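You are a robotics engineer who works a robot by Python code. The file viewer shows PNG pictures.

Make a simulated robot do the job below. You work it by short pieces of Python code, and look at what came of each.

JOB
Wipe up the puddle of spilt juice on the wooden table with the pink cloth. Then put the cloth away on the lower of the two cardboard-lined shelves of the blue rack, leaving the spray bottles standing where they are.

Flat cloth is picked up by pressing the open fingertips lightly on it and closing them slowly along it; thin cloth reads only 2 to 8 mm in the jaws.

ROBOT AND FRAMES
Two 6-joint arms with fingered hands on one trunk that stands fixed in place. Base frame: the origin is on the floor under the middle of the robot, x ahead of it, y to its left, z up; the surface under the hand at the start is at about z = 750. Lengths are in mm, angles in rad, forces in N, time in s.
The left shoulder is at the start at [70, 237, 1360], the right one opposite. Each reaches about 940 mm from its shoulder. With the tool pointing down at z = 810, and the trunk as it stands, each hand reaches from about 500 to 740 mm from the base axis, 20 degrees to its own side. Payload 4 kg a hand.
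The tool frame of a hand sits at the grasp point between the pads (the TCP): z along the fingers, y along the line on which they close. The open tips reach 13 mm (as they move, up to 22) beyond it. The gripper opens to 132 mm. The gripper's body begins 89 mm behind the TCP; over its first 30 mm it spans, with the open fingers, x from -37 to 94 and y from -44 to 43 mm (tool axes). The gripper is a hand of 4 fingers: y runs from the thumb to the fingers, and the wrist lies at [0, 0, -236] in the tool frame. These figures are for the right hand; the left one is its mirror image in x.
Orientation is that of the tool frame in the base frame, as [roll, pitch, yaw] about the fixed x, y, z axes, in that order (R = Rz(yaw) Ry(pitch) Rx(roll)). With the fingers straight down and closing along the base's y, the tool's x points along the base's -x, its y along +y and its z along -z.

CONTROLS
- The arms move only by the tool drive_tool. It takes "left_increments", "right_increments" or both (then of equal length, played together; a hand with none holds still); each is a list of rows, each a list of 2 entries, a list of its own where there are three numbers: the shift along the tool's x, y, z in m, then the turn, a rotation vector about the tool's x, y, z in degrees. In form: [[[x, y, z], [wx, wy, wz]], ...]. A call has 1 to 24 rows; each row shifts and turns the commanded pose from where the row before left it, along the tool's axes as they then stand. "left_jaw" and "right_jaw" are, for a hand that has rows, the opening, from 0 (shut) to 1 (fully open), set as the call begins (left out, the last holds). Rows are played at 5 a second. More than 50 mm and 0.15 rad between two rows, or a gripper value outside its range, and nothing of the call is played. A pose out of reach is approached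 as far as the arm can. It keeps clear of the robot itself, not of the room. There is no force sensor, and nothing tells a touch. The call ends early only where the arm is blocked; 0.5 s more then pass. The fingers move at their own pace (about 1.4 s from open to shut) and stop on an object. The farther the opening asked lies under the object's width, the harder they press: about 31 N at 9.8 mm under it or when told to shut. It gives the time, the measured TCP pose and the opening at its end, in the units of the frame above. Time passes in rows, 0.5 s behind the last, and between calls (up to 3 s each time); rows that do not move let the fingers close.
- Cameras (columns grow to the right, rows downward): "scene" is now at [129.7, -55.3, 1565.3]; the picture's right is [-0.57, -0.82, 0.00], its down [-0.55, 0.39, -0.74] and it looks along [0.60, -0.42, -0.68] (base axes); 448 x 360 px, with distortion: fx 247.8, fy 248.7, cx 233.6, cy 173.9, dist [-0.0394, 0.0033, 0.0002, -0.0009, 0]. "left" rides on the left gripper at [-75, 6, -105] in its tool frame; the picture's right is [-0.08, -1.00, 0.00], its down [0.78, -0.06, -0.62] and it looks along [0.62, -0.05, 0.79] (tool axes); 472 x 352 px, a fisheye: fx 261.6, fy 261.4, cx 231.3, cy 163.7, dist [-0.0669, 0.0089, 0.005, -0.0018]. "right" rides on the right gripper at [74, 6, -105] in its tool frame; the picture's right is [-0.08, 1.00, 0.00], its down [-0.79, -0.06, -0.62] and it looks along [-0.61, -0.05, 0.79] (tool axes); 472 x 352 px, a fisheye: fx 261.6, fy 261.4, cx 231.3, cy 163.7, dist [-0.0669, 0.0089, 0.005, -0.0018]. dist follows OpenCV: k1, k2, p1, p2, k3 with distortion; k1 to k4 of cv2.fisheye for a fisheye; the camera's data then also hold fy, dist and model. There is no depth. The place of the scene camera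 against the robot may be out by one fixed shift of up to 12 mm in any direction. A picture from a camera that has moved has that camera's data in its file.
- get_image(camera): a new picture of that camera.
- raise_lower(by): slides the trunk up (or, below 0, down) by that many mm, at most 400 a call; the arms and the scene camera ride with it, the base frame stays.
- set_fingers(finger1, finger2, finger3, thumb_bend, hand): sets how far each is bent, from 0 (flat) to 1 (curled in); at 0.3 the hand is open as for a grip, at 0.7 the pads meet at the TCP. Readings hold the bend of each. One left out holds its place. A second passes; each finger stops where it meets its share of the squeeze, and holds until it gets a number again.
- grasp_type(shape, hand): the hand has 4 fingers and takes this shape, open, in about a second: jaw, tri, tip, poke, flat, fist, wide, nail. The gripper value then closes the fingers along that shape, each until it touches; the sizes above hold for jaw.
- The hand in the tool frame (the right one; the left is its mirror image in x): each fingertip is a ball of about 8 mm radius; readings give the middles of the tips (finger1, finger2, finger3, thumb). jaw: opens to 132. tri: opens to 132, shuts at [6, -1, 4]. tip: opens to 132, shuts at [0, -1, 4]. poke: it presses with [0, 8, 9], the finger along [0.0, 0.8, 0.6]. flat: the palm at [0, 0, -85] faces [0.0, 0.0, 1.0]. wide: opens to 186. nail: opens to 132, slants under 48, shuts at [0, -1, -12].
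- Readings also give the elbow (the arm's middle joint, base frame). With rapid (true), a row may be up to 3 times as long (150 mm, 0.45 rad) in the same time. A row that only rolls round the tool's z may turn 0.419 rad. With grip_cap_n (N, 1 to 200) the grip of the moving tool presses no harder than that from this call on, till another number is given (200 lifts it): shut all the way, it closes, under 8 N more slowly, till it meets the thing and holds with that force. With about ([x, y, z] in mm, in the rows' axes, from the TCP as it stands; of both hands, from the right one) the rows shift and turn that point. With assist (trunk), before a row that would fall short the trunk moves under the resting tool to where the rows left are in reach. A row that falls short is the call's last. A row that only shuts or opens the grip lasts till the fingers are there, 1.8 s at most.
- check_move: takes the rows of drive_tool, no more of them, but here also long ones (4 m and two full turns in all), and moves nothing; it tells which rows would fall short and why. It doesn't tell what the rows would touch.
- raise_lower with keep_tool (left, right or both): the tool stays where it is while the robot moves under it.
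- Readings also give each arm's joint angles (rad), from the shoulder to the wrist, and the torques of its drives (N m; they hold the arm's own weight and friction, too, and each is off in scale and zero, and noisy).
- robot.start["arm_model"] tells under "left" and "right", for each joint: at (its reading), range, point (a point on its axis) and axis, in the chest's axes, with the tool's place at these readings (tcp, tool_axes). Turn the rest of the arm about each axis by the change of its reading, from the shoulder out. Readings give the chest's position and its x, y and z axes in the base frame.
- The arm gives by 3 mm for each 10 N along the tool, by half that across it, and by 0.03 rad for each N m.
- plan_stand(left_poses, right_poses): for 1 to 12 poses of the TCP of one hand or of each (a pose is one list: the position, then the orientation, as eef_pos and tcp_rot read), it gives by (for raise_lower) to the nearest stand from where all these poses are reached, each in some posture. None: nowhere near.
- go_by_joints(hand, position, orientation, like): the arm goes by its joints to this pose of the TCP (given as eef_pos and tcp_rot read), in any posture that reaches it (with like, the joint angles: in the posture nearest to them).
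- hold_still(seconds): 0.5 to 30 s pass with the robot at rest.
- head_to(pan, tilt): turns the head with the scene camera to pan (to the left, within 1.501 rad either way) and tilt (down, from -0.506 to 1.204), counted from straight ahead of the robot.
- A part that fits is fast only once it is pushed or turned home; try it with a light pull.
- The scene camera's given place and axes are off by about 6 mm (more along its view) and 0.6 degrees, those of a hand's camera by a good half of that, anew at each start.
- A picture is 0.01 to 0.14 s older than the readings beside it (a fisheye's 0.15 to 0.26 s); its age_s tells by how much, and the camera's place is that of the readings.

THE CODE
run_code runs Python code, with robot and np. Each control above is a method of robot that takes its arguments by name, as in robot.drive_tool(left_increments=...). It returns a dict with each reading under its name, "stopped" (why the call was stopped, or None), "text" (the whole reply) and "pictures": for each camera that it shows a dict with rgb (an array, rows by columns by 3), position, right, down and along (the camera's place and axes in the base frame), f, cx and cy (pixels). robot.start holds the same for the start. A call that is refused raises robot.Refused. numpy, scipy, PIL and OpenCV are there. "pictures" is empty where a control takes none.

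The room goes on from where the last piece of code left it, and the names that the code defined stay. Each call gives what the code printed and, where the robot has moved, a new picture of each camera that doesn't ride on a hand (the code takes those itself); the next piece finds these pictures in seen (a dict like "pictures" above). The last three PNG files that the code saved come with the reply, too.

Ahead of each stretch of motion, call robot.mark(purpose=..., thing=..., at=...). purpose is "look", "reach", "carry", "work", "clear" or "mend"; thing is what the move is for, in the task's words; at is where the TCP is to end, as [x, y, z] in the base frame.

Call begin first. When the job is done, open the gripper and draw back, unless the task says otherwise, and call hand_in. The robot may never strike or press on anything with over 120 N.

Request:
begin()

```text
The code runs in /workdir/runs/start0.
time_s: 0.0
left_eef_pos: [698.3, 236.5, 977.1]
left_tcp_rot: [-3.14, 0.0, 3.14]
left_finger_gap: 131.9
left_shape: jaw
left_bend: [0.3, 0.3, 0.3, 0.3]
left_fingertips: [[-22.6, 73.9, 5.2], [0.5, 73.4, 4.7], [22.2, 74.1, 5.2], [0.4, -76.3, 4.4]]
left_joint angles: [0.859, 0.0, 0.0, 0.993, 0.0, -1.85, 1.571]
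left_joint torques: [23.7, -0.87, -0.2, 9.09, -0.02, 0.06, -0.06]
left_elbow: [363.7, 237.5, 1149.7]
right_eef_pos: [383.6, -456.3, 978.2]
right_tcp_rot: [3.141, 0.0, -3.141]
right_finger_gap: 131.8
right_shape: jaw
right_bend: [0.3, 0.3, 0.3, 0.3]
right_fingertips: [[22.3, 73.3, 5.4], [-0.3, 73.6, 4.3], [-22.7, 73.7, 4.7], [-0.5, -74.7, 4.1]]
right_joint angles: [-0.483, 1.655, 0.0, 2.073, -1.749, 1.112, 2.136]
right_joint torques: [8.26, 14.91, -0.44, 1.49, 0.04, -0.02, 0.12]
right_elbow: [112.0, -593.6, 1372.5]
trunk travel left (down, up): [-843.0, 97.0]
chest position: [-0.7, 0.7, 1360.1]
chest axes: [[1.0, -0.0003, -0.0003], [0.0003, 1.0, 0.0001], [0.0003, -0.0001, 1.0]]
head pan, tilt: [-0.607, 0.742]
at 0 s; pictures: scene
```

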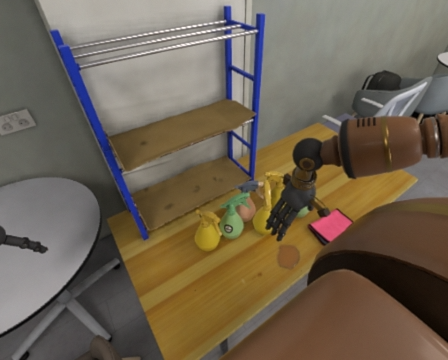

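```python
import numpy as np, cv2, json
from PIL import Image
print(robot.start.keys())
for k,v in robot.start.items():
    if k not in ('pictures','text'): print(k, v)
print({k:{kk:vv for kk,vv in v.items() if kk!='rgb'} for k,v in robot.start['pictures'].items()})
def save(p,name,s=3):
    im=Image.fromarray(p['rgb']); im=im.resize((im.width*s,im.height*s),Image.LANCZOS); im.save(name)
P0={}
for c in ['scene','left','right']:
    r=robot.get_image(camera=c)
    p=r['pictures'][c]; P0[c]=p
    print(c,{kk:vv for kk,vv in p.items() if kk!='rgb'})
    save(p,c+'0.png')
```

```text
dict_keys(['stopped', 'text', 'time_s', 'left_eef_pos', 'left_tcp_rot', 'left_finger_gap', 'left_shape', 'left_bend', 'left_fingertips', 'left_joint angles', 'left_joint torques', 'left_elbow', 'right_eef_pos', 'right_tcp_rot', 'right_finger_gap', 'right_shape', 'right_bend', 'right_fingertips', 'right_joint angles', 'right_joint torques', 'right_elbow', 'trunk travel left (down, up)', 'chest position', 'chest axes', 'head pan, tilt', 'pictures', 'arm_model'])
stopped None
time_s 0.0
left_eef_pos [698.3, 236.5, 977.1]
left_tcp_rot [-3.14, 0.0, 3.14]
left_finger_gap 131.9
left_shape jaw
left_bend [0.3, 0.3, 0.3, 0.3]
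left_fingertips [[-22.6, 73.9, 5.2], [0.5, 73.4, 4.7], [22.2, 74.1, 5.2], [0.4, -76.3, 4.4]]
left_joint angles [0.859, 0.0, 0.0, 0.993, 0.0, -1.85, 1.571]
left_joint torques [23.7, -0.87, -0.2, 9.09, -0.02, 0.06, -0.06]
left_elbow [363.7, 237.5, 1149.7]
right_eef_pos [383.6, -456.3, 978.2]
right_tcp_rot [3.141, 0.0, -3.141]
right_finger_gap 131.8
right_shape jaw
right_bend [0.3, 0.3, 0.3, 0.3]
right_fingertips [[22.3, 73.3, 5.4], [-0.3, 73.6, 4.3], [-22.7, 73.7, 4.7], [-0.5, -74.7, 4.1]]
right_joint angles [-0.483, 1.655, 0.0, 2.073, -1.749, 1.112, 2.136]
right_joint torques [8.26, 14.91, -0.44, 1.49, 0.04, -0.02, 0.12]
right_elbow [112.0, -593.6, 1372.5]
trunk travel left (down, up) [-843.0, 97.0]
chest position [-0.7, 0.7, 1360.1]
chest axes [[1.0, -0.0003, -0.0003], [0.0003, 1.0, 0.0001], [0.0003, -0.0001, 1.0]]
head pan, tilt [-0.607, 0.742]
arm_model {'left': {'at': [0.85835, -0.00017, 0.0, 0.99222, -0.00052, -1.85057, 1.57045], 'range': [[-1.15192, 2.96706], [-0.40143, 2.56563], [0.0, 0.0], [0.03491, 2.51327], [-2.86234, 2.86234], [-2.00713, 2.00713], [-3.00197, 3.00197]], 'point': [[69.6, 163.9, 0.3], [69.6, 236.8, 0.3], [151.0, 236.8, -70.0], [361.3, 236.7, -210.2], [475.0, 236.7, -210.1], [698.2, 236.7, -145.8], [698.2, 236.7, -200.8]], 'axis': [[0.0, -1.0, 0.0001], [0.6534, 0.0001, 0.757], [0.0, 0.0, 0.0], [-0.0001, -1.0, 0.0002], [-0.961, 0.0001, -0.2765], [0.0, -1.0, -0.0002], [-0.0003, -0.0002, 1.0]], 'slides': [False, False, False, False, False, False, False], 'tcp': [698.3, 236.8, -382.2], 'tool_axes': [[-1.0, 0.0004, -0.0003], [0.0004, 1.0, 0.0002], [0.0003, 0.0002, -1.0]]}, 'right': {'at': [-0.48381, 1.65422, 0.0, 2.07432, -1.74952, 1.1116, 2.13646], 'range': [[-1.15192, 2.96706], [-0.40143, 2.56563], [0.0, 0.0], [0.03491, 2.51327], [-2.86234, 2.86234],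 [-2.00713, 2.00713], [-3.00197, 3.00197]], 'point': [[69.6, -163.7, 0.3], [69.6, -236.6, 0.3], [73.7, -343.8, 8.2], [111.1, -593.8, 12.2], [208.3, -568.5, -41.2], [384.1, -456.8, -144.0], [384.1, -456.8, -199.0]], 'axis': [[0.0, -1.0, 0.0001], [-0.8854, 0.0, 0.4649], [0.0, 0.0, 0.0], [0.4633, 0.0834, 0.8823], [0.7568, 0.4808, -0.4428], [-0.5361, 0.8441, 0.0003], [0.0002, 0.0004, -1.0]], 'slides': [False, False, False, False, False, False, False], 'tcp': [384.1, -456.7, -380.4], 'tool_axes': [[-1.0, -0.0002, -0.0002], [-0.0002, 1.0, 0.0004], [0.0002, 0.0004, -1.0]]}}
{'scene': {'position': array([ 129.7,  -55.3, 1565.3]), 'right': array([-5.714e-01, -8.207e-01,  1.000e-04]), 'down': array([-0.5546,  0.386 , -0.7372]), 'along': array([ 0.6049, -0.4213, -0.6757]), 'f': 247.8, 'cx': 233.6, 'cy': 173.9, 'fy': 248.7, 'dist': array([-0.0394,  0.0033,  0.0002, -0.0009,  0.    ]), 'model': 'radial', 'age_s': 0.027}, 'right': {'position': array([ 309.9, -451.2, 1084.9]), 'right': array([7.70e-02, 9.97e-01, 2.00e-04]), 'down': array([ 0.785 , -0.0608,  0.6165]), 'along': array([ 0.6146, -0.0473, -0.7874]), 'f': 261.6, 'cx': 231.3, 'cy': 163.7, 'fy': 261.4, 'dist': array([-0.0669,  0.0089,  0.005 , -0.0018]), 'model': 'fisheye', 'age_s': 0.202}, 'left': {'position': array([ 773.4,  241.9, 1079.5]), 'right': array([ 0.078 , -0.997 , -0.0012]), 'down': array([-0.7845, -0.0621,  0.617 ]), 'along': array([-0.6152, -0.0471, -0.787 ]), 'f': 261.6, 'cx': 231.3, 'cy': 163.7, 'fy': 261.4, 'dist': array([-0.0669,  0.0089,  0.005 , -0.0018]), 'model': 'fisheye', 'age_s': 0.175}}
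scene {'position': array([ 129.7,  -55.3, 1565.3]), 'right': array([-5.714e-01, -8.207e-01,  1.000e-04]), 'down': array([-0.5546,  0.386 , -0.7372]), 'along': array([ 0.6049, -0.4213, -0.6757]), 'f': 247.8, 'cx': 233.6, 'cy': 173.9, 'fy': 248.7, 'dist': array([-0.0394,  0.0033,  0.0002, -0.0009,  0.    ]), 'model': 'radial', 'age_s': 0.027}
left {'position': array([ 773.4,  241.9, 1079.5]), 'right': array([ 0.078 , -0.997 , -0.0012]), 'down': array([-0.7845, -0.0621,  0.617 ]), 'along': array([-0.6152, -0.0471, -0.787 ]), 'f': 261.6, 'cx': 231.3, 'cy': 163.7, 'fy': 261.4, 'dist': array([-0.0669,  0.0089,  0.005 , -0.0018]), 'model': 'fisheye', 'age_s': 0.175}
right {'position': array([ 309.9, -451.2, 1084.9]), 'right': array([7.70e-02, 9.97e-01, 2.00e-04]), 'down': array([ 0.785 , -0.0608,  0.6165]), 'along': array([ 0.6146, -0.0473, -0.7874]), 'f': 261.6, 'cx': 231.3, 'cy': 163.7, 'fy': 261.4, 'dist': array([-0.0669,  0.0089,  0.005 , -0.0018]), 'model': 'fisheye', 'age_s': 0.202}
at 0 s; pictures: scene0.png, left0.png, right0.png
```

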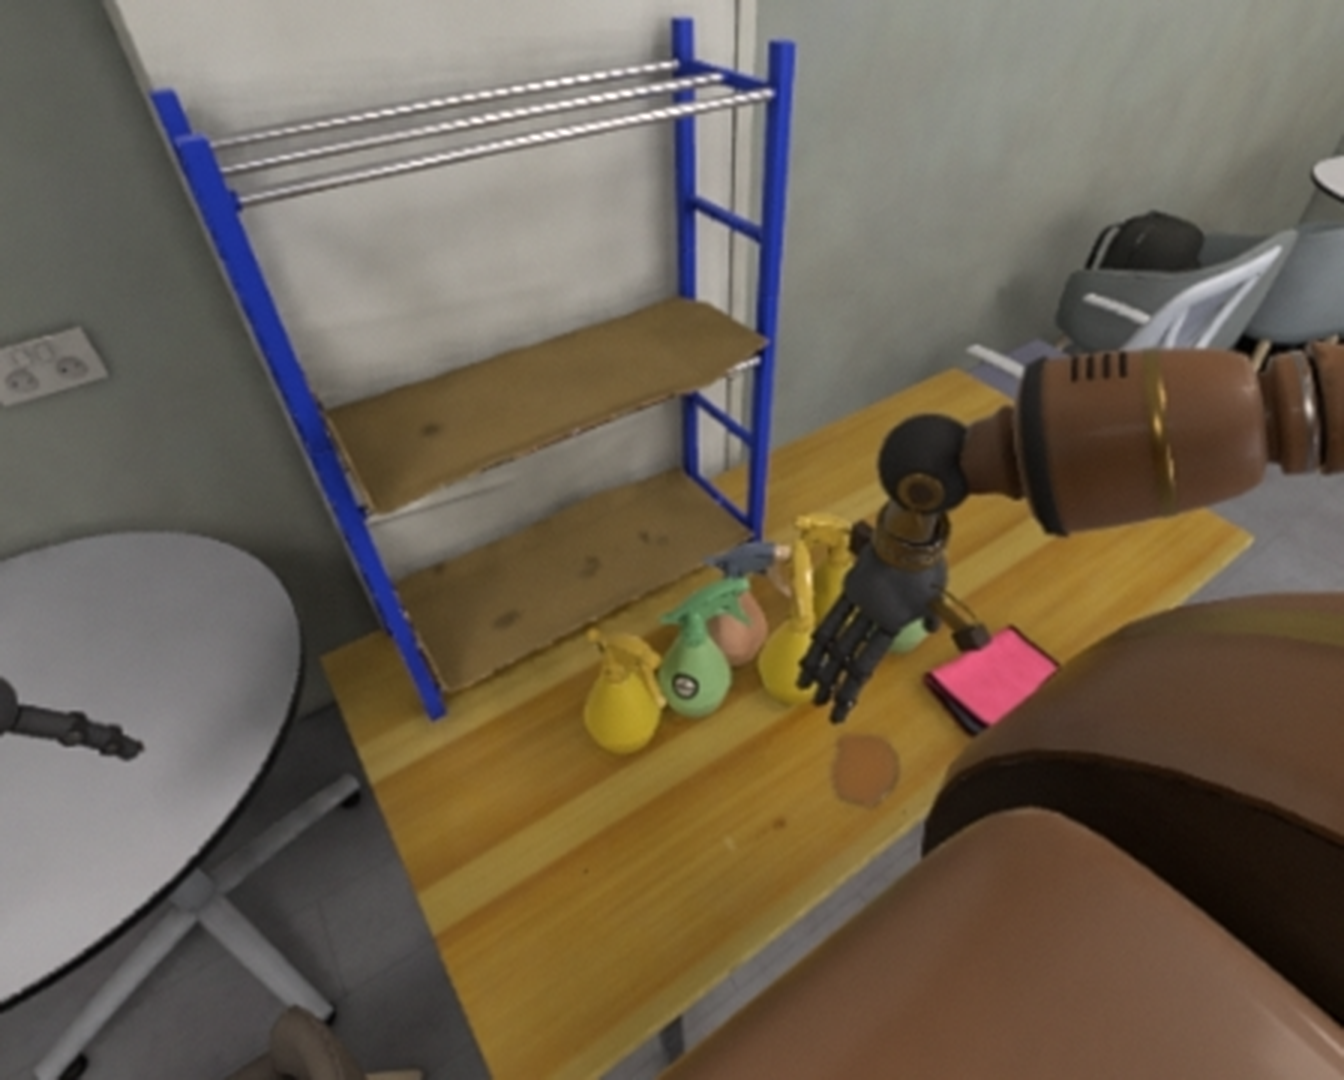

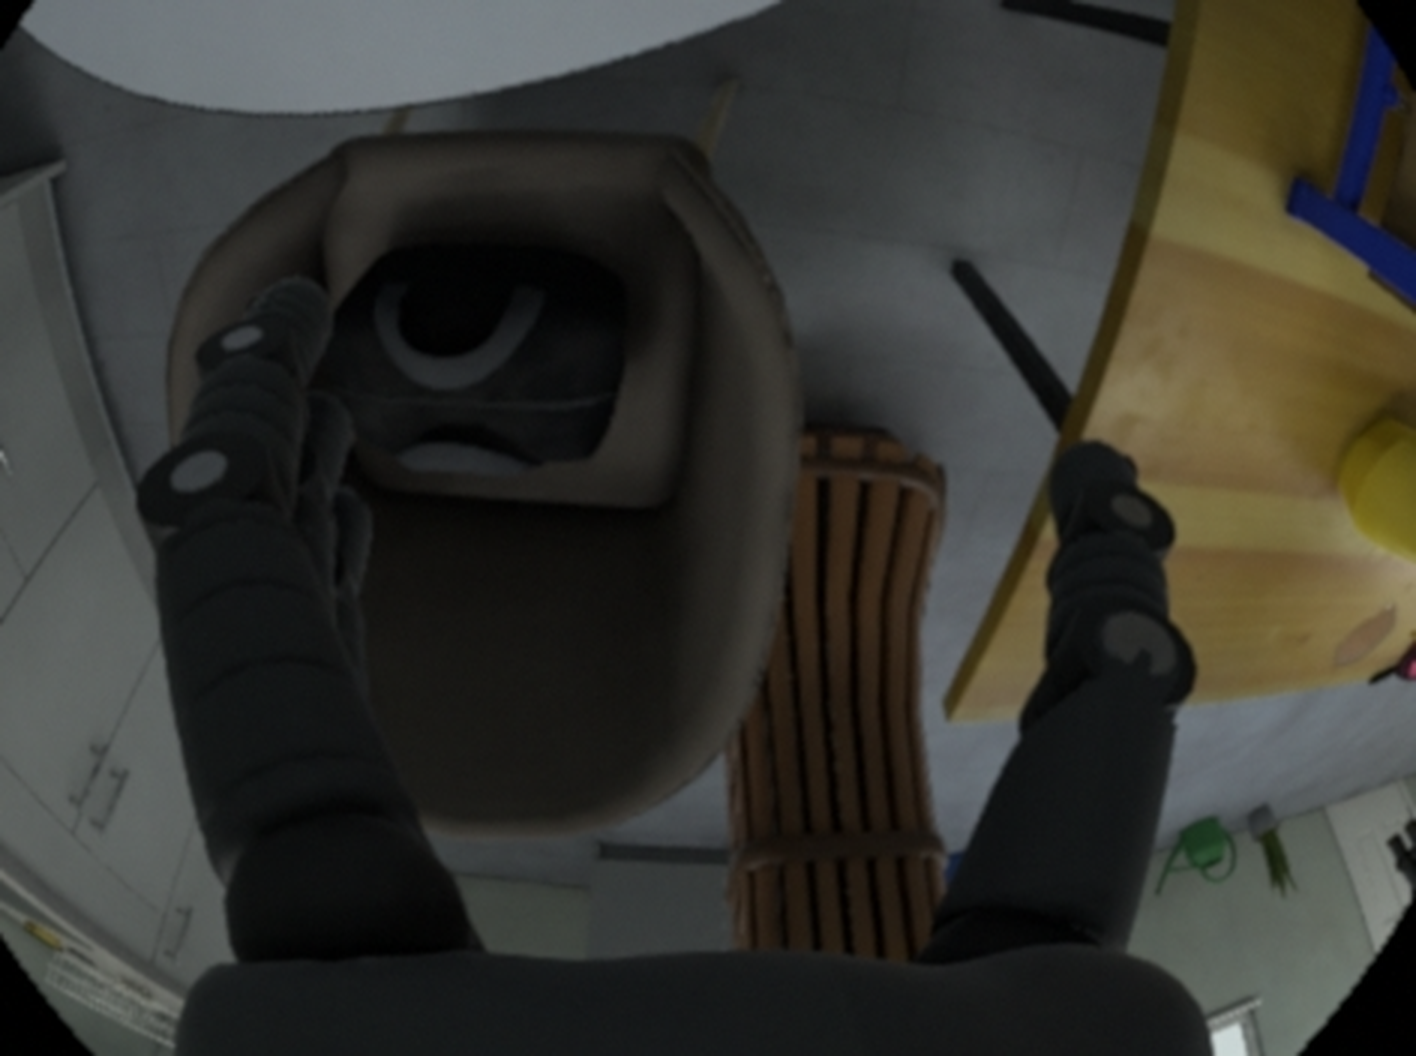

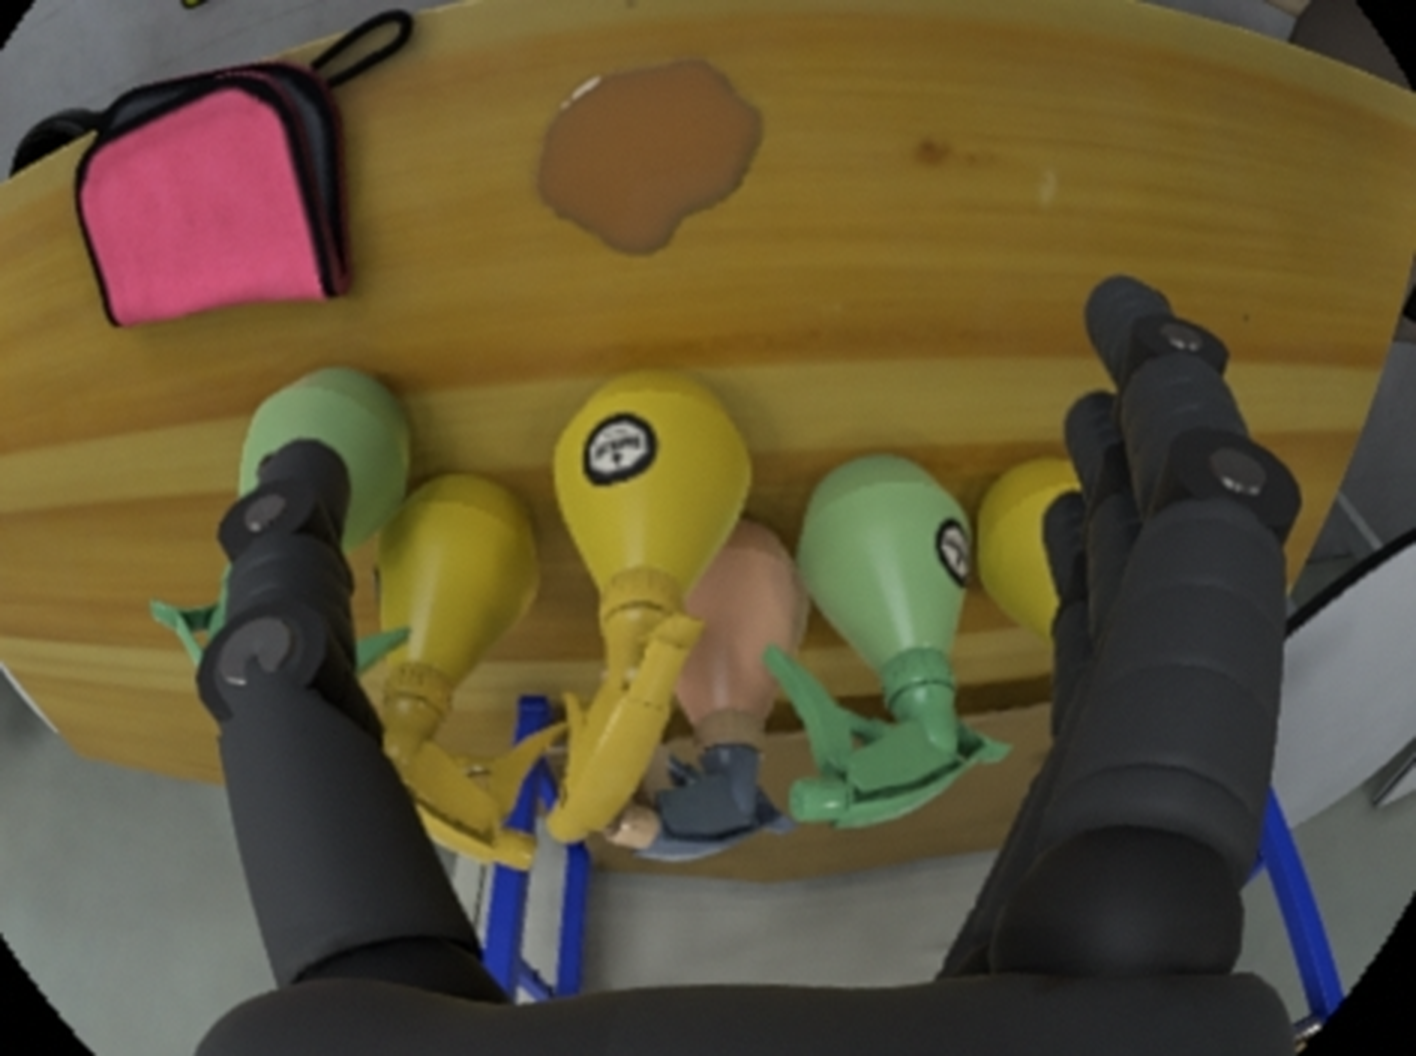

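```python
from scipy.spatial.transform import Rotation as Rot
def KD(p):
    return np.array([[p['f'],0,p['cx']],[0,p['fy'],p['cy']],[0,0,1.]]), np.array(p['dist'],float)
def Rcam(p): return np.stack([p['right'],p['down'],p['along']],1)
def ray(p,u,v):
    K,D=KD(p); pt=np.array([[[u,v]]],float)
    if p['model']=='fisheye':
        x=(u-K[0,2])/K[0,0]; y=(v-K[1,2])/K[1,1]; td=np.hypot(x,y); t=td
        for i in range(30):
            f=t*(1+D[0]*t**2+D[1]*t**4+D[2]*t**6+D[3]*t**8)-td
            df=1+3*D[0]*t**2+5*D[1]*t**4+7*D[2]*t**6+9*D[3]*t**8
            t-=f/df
        d=np.array([np.sin(t)*x/max(td,1e-9),np.sin(t)*y/max(td,1e-9),np.cos(t)])
    else:
        q=cv2.undistortPoints(pt,K,D)[0,0]; d=np.array([q[0],q[1],1.])
    d=Rcam(p)@d; return np.array(p['position'],float), d/np.linalg.norm(d)
def proj(p,X):
    X=np.atleast_2d(np.array(X,float)); K,D=KD(p)
    c=(X-p['position'])@Rcam(p)
    if p['model']=='fisheye':
        r=np.hypot(c[:,0],c[:,1]); t=np.arctan2(r,c[:,2]); td=t*(1+D[0]*t**2+D[1]*t**4+D[2]*t**6+D[3]*t**8)
        return np.stack([K[0,0]*td*c[:,0]/np.maximum(r,1e-9)+K[0,2],K[1,1]*td*c[:,1]/np.maximum(r,1e-9)+K[1,2]],1)
    return cv2.projectPoints(c,np.zeros(3),np.zeros(3),K,D)[0][:,0]
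def onz(p,u,v,z):
    o,d=ray(p,u,v); return o+d*(z-o[2])/d[2]
def tri(obs):
    A=np.zeros((3,3));b=np.zeros(3);rs=[]
    for p,u,v in obs:
        o,d=ray(p,u,v); M=np.eye(3)-np.outer(d,d);A+=M;b+=M@o;rs.append((o,d))
    X=np.linalg.solve(A,b)
    return X.round(1),[round(float(np.linalg.norm(np.cross(X-o,d))),1) for o,d in rs]
def s3(u,v,s=3): return ((u+.5)/s-.5,(v+.5)/s-.5)
S=P0['scene'];Rr=P0['right'];L=P0['left']
pairs={'knot':((779,823),(932,151)),'spot':((730,844),(1048,187)),'puddle':((865,769),(650,153)),
'cloth fold near':((927,678),(345,292)),'cloth fold far':((1011,627),(115,324)),
'green nozzle':((745,585),(797,800)),'pink nozzle':((787,551),(615,828))}
for k,(a,b) in pairs.items():
    print(k,tri([(S,*s3(*a)),(Rr,*s3(*b))]), onz(S,*s3(*a),750).round(), onz(Rr,*s3(*b),750).round())
def crop(p,box,name,s=8):
    im=Image.fromarray(p['rgb']).crop(box); im=im.resize((im.width*s,im.height*s),Image.BICUBIC); im.save(name)
crop(S,(180,150,380,290),'c1.png',7)
crop(Rr,(0,0,280,140),'c2.png',5)
crop(S,(90,80,280,260),'c3.png',7)
```

```text
knot (array([ 393.7, -350.1,  747.2]), [4.8, 4.8]) [ 398. -349.  750.] [ 388. -352.  750.]
spot (array([ 407.6, -290. ,  746.5]), [3.5, 3.5]) [ 410. -289.  750.] [ 403. -292.  750.]
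puddle (array([ 387.7, -475.8,  750. ]), [2.6, 2.6]) [ 390. -476.  750.] [ 385. -476.  750.]
cloth fold near (array([ 435.4, -635.1,  750. ]), [3.2, 3.2]) [ 439. -636.  750.] [ 432. -635.  750.]
cloth fold far (array([ 397.8, -726.6,  826.4]), [3.9, 3.9]) [ 430. -799.  750.] [ 419. -804.  750.]
green nozzle (array([ 581.2, -431.2,  933.8]), [1.8, 1.8]) [ 711. -538.  750.] [ 918. -409.  750.]
pink nozzle (array([ 593.4, -504.2,  937.4]), [1.8, 1.8]) [ 730. -636.  750.] [ 960. -576.  750.]
at 0 s; pictures: c1.png, c2.png, c3.png
```

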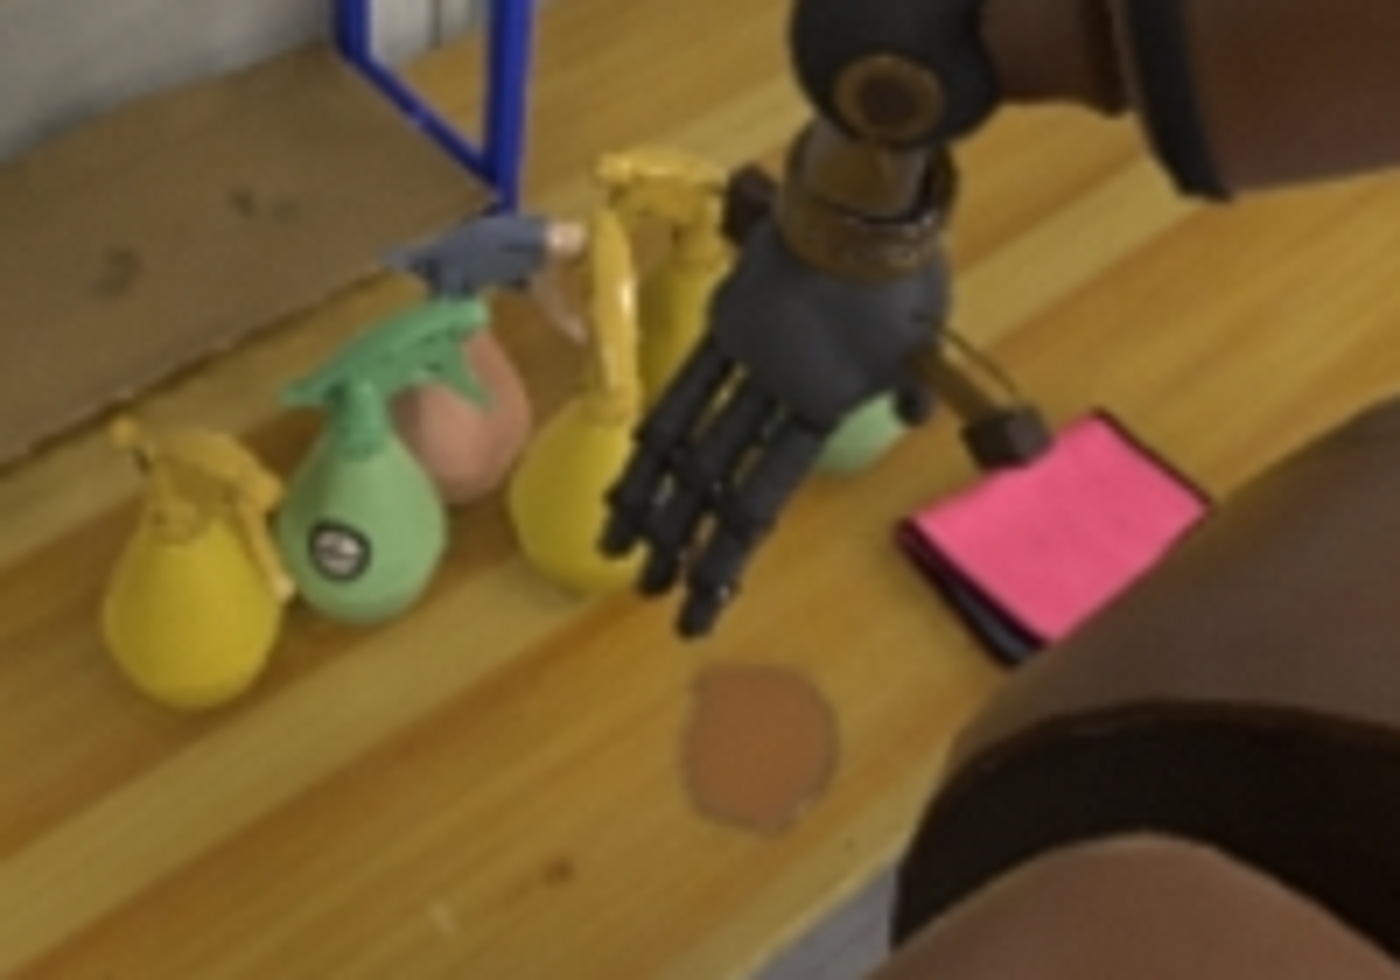

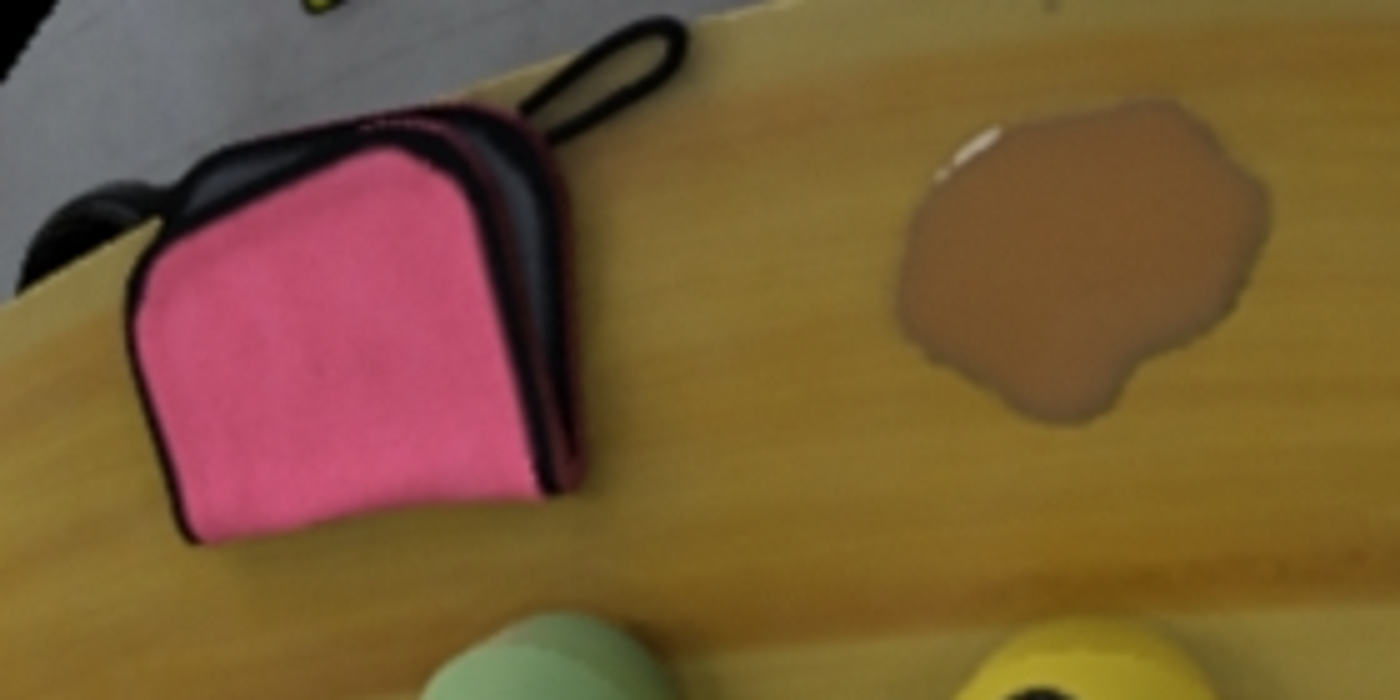

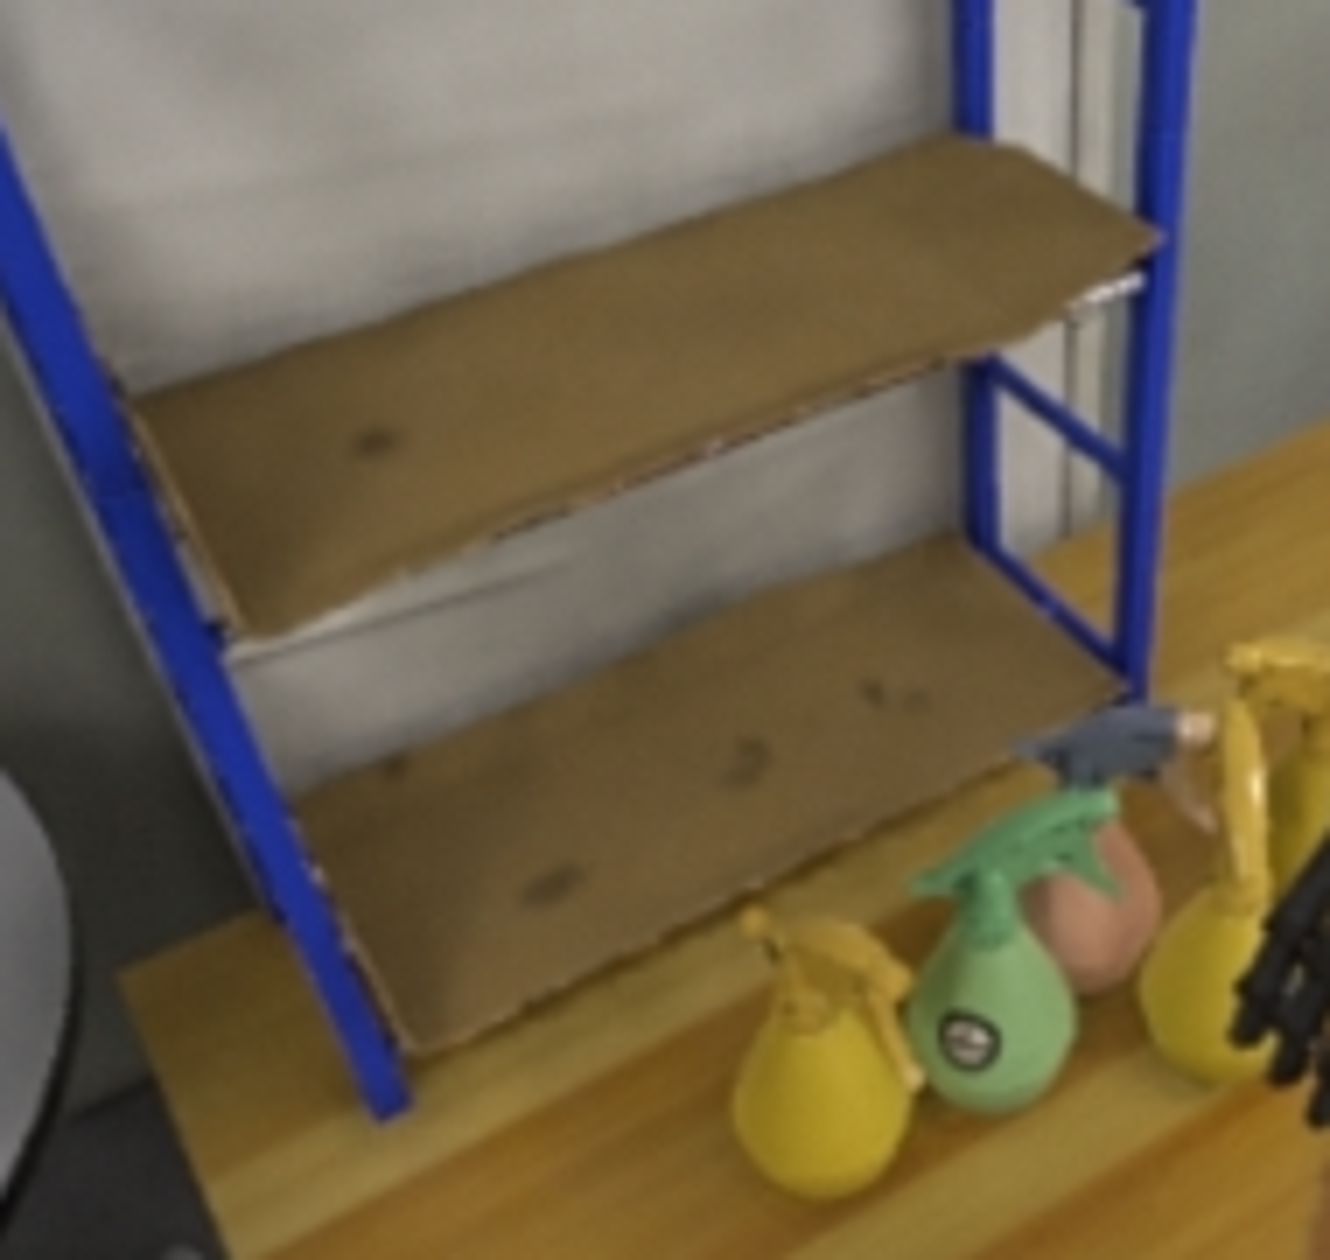

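```python
def ortho(p,z,x0,x1,y0,y1,s=2,grid=50):
    # image: up=+x, right=-y
    xs=np.arange(x1,x0,-1/s); ys=np.arange(y1,y0,-1/s)
    X,Y=np.meshgrid(xs,ys,indexing='ij')
    uv=proj(p,np.stack([X.ravel(),Y.ravel(),np.full(X.size,z)],1)).reshape(*X.shape,2).astype(np.float32)
    im=cv2.remap(p['rgb'],uv[...,0],uv[...,1],cv2.INTER_CUBIC).copy()
    for x in range(int(np.ceil(x0/grid)*grid),int(x1),grid):
        r=int((x1-x)*s); im[r:r+1,::3]=255; cv2.putText(im,str(x),(2,r-2),0,0.45,(255,255,255),1)
    for y in range(int(np.ceil(y0/grid)*grid),int(y1),grid):
        c=int((y1-y)*s); im[::3,c:c+1]=255; cv2.putText(im,str(y),(c+2,12),0,0.45,(255,255,255),1)
    return im
a=ortho(Rr,750,250,600,-850,-250); b=ortho(S,750,250,600,-850,-250)
Image.fromarray(np.vstack([a,b])).save('o1.png')
a=ortho(S,750,250,1100,-1100,100,s=1.1,grid=100)
Image.fromarray(a).save('o2.png')
def c1(u,v): return (180+(u+.5)/7-.5,150+(v+.5)/7-.5)
def c2(u,v): return ((u+.5)/5-.5,(v+.5)/5-.5)
def c3(u,v): return (90+(u+.5)/7-.5,80+(v+.5)/7-.5)
print('pink corner near', tri([(S,*c1(915,517)),(Rr,*c2(540,497))]))
print('pink corner far', tri([(S,*c1(1090,416)),(Rr,*c2(203,543))]))
print('pink corner 3', tri([(S,*c1(1203,510)),(Rr,*c2(145,280))]))
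print('rack FL foot', onz(S,*c3(390,1115),750), tri([(S,*c3(390,1115)),(L,*s3(1295,197))]))
print('rack FR foot', onz(Rr,*s3(534,698),750))
```

```text
pink corner near (array([ 437.1, -647.3,  751.8]), [4.5, 4.5])
pink corner far (array([ 396. , -711.5,  836.8]), [3.9, 3.9])
pink corner 3 (array([ 318.7, -691. ,  852.4]), [5.3, 5.3])
rack FL foot [752.25941017 -79.12737475 750.        ] (array([745.7, -78.8, 758.4]), [0.2, 0.2])
rack FR foot [ 750.9849772  -601.88633499  750.        ]
at 0 s; pictures: o1.png, o2.png
```

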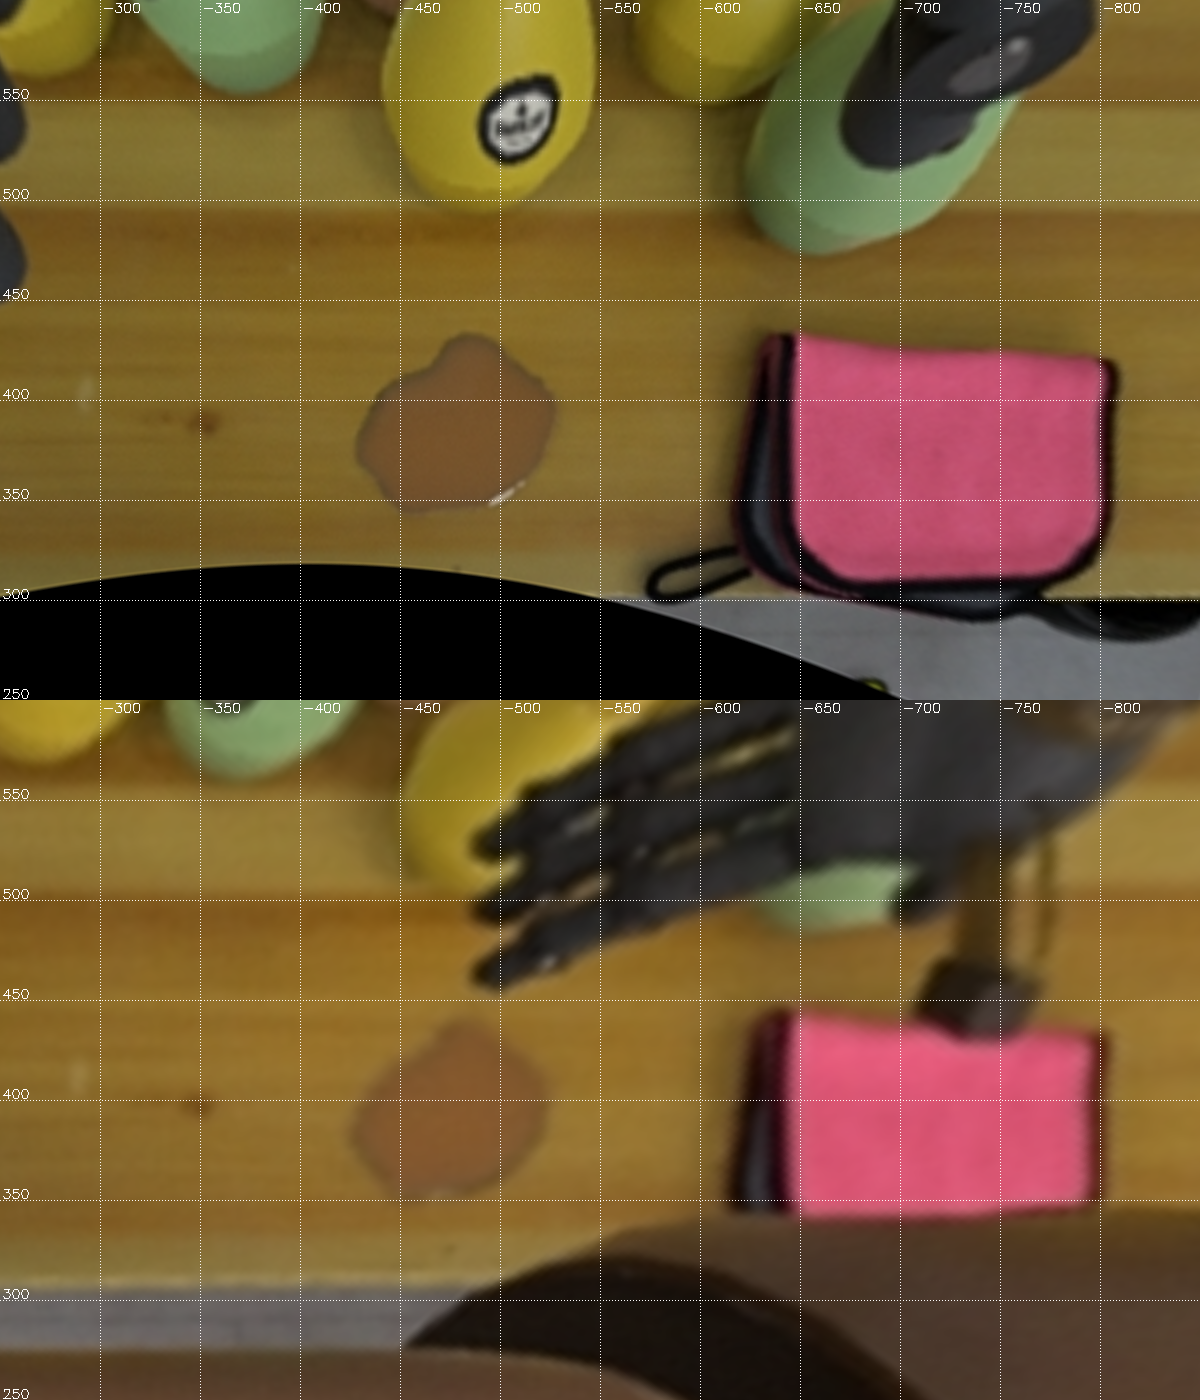

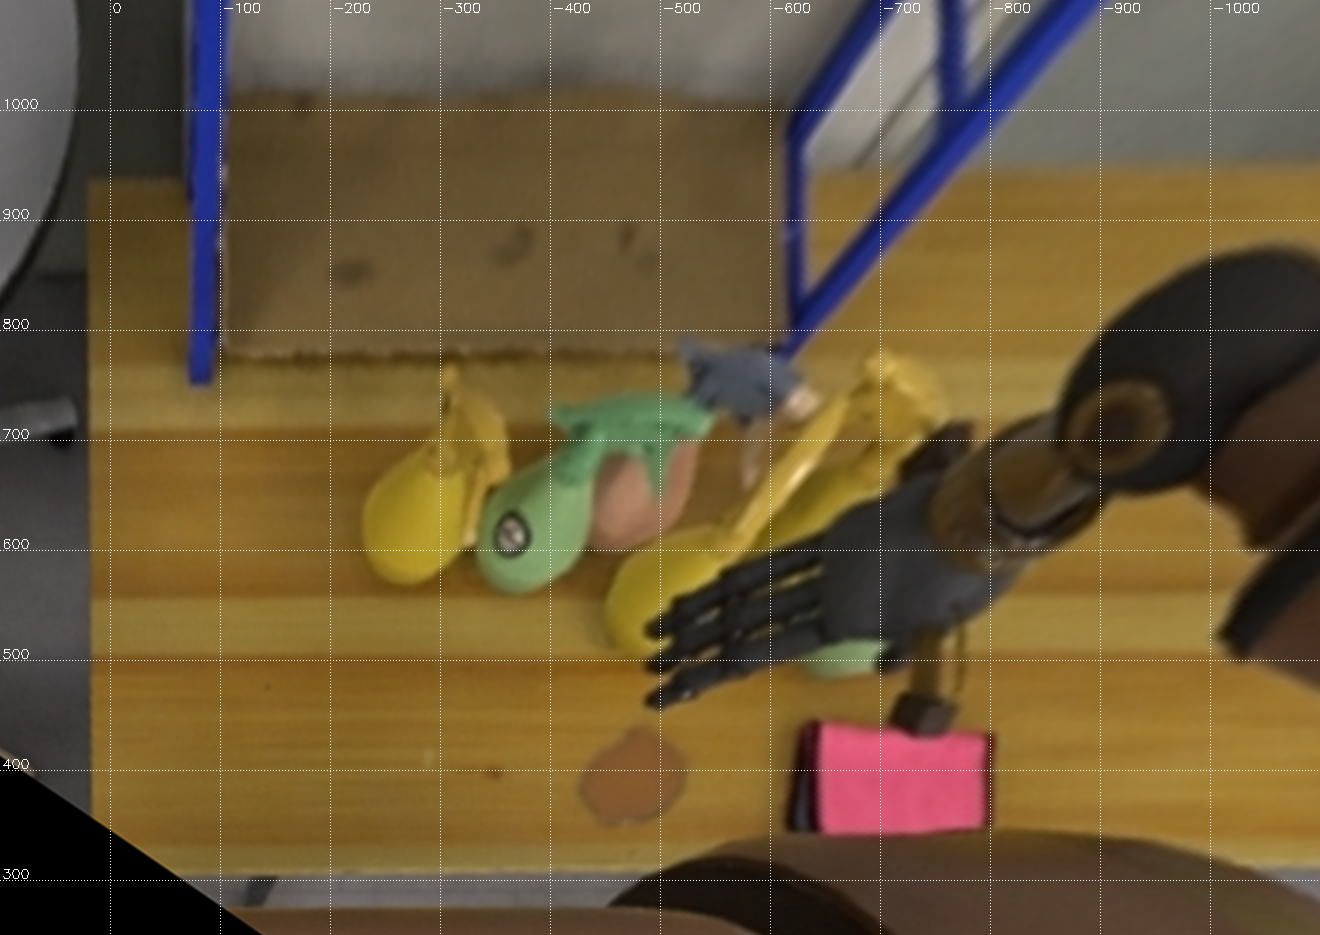

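```python
def onx(p,u,v,x):
    o,d=ray(p,u,v); return (o+d*(x-o[0])/d[0]).round(1)
def ony(p,u,v,y):
    o,d=ray(p,u,v); return (o+d*(y-o[1])/d[1]).round(1)
for k,uv in {'low FL':(415,1055),'low FR':(1128,688),'low mid':(760,885),'up FL':(245,640),'up rod L':(230,657),'up FR':(1160,237),'up rod R':(1140,282),'up mid':(715,447)}.items():
    print(k,[onx(S,*c3(*uv),x) for x in (740,755)])
print('back R', ony(S,*c3(965,535),-590), ony(S,*c3(955,133),-590))
print('top', onx(S,*s3(195,142),750),onx(S,*s3(783,44),750))
print('R cam: shelf front', [onx(Rr,*s3(*uv),748) for uv in [(790,735),(1040,705),(660,748)]])
print('R cam: shelf back', [onx(Rr,*s3(*uv),960) for uv in [(600,873),(780,880),(990,850)]])
# bottles: widest-part centres
for k,(a,b) in {'green':((696,678),(885,545)),'pink':((738,628),(745,595)),'yellow2':((795,662),(652,465)),'yellow1':((622,708),(1055,545))}.items():
    print(k,tri([(S,*s3(*a)),(Rr,*s3(*b))]))
print('green2',onz(Rr,*s3(325,455),795),'yellow3',onz(Rr,*s3(458,555),795))
print('y2 nozzle',tri([(S,*c1(607,215)),(Rr,*s3(565,828))]),'y2 tail',onz(Rr,*s3(685,625),930))
print('y3 nozzle',tri([(S,*c1(605,170)),(Rr,*s3(527,852))]))
print('g2 head', onz(Rr,*s3(155,607),930),onz(Rr,*s3(405,633),900),onz(Rr,*s3(405,633),930))
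print('y1 head',[onz(S,*c3(*uv),935).round() for uv in [(752,918),(905,975),(840,930)]])
crop(L,(300,0,472,260),'c4.png',5)
crop(Rr,(130,200,400,352),'c5.png',5)
```

```text
low FL [array([ 740. , -101.5,  802.2]), array([ 755. , -102.6,  783.5])]
low FR [array([ 740. , -572.7,  811.5]), array([ 755. , -585.4,  793. ])]
low mid [array([ 740. , -307.2,  800.3]), array([ 755. , -313.4,  781.5])]
up FL [array([ 740. ,  -99.4, 1094.4]), array([ 755. , -100.5, 1082.8])]
up rod L [array([ 740. ,  -91.6, 1089. ]), array([ 755. ,  -92.5, 1077.3])]
up FR [array([ 740. , -575. , 1126.6]), array([ 755. , -587.7, 1115.9])]
up rod R [array([ 740. , -563.4, 1104.4]), array([ 755. , -575.9, 1093.1])]
up mid [array([ 740. , -316.8, 1101.2]), array([ 755. , -323.2, 1089.8])]
back R [ 951.8 -590.   788.6] [ 953.5 -590.  1095.1]
top [ 750.   -78.9 1427. ] [ 750.  -580.5 1431.8]
R cam: shelf front [array([ 748. , -421.6,  792.1]), array([ 748. , -241.6,  790.6]), array([ 748. , -508.2,  797.3])]
R cam: shelf back [array([ 960. , -586.8,  798.4]), array([ 960. , -426.7,  810.6]), array([ 960. , -232.7,  806. ])]
green (array([ 595.3, -371. ,  779. ]), [2.2, 2.2])
pink (array([ 613.9, -450.7,  797. ]), [6.9, 6.9])
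yellow2 (array([ 541.9, -492.1,  772.6]), [5.8, 5.8])
yellow1 (array([ 604.7, -268.5,  784.1]), [4.8, 4.8])
green2 [ 498.67662862 -649.87117871  795.        ] yellow3 [ 568.27698005 -595.24700358  795.        ]
y2 nozzle (array([ 596.2, -526.4,  937. ]), [0.8, 0.8]) y2 tail [ 479.91430829 -467.20795157  930.        ]
y3 nozzle (array([ 624.9, -550.1,  935.4]), [1.4, 1.4])
g2 head [ 469.32217783 -664.13298984  930.        ] [ 513.32944503 -576.9134164   900.        ] [ 480.32304508 -556.51643158  930.        ]
y1 head [array([ 617., -250.,  935.]), array([ 549., -291.,  935.]), array([ 588., -280.,  935.])]
at 0 s; pictures: c4.png, c5.png
```

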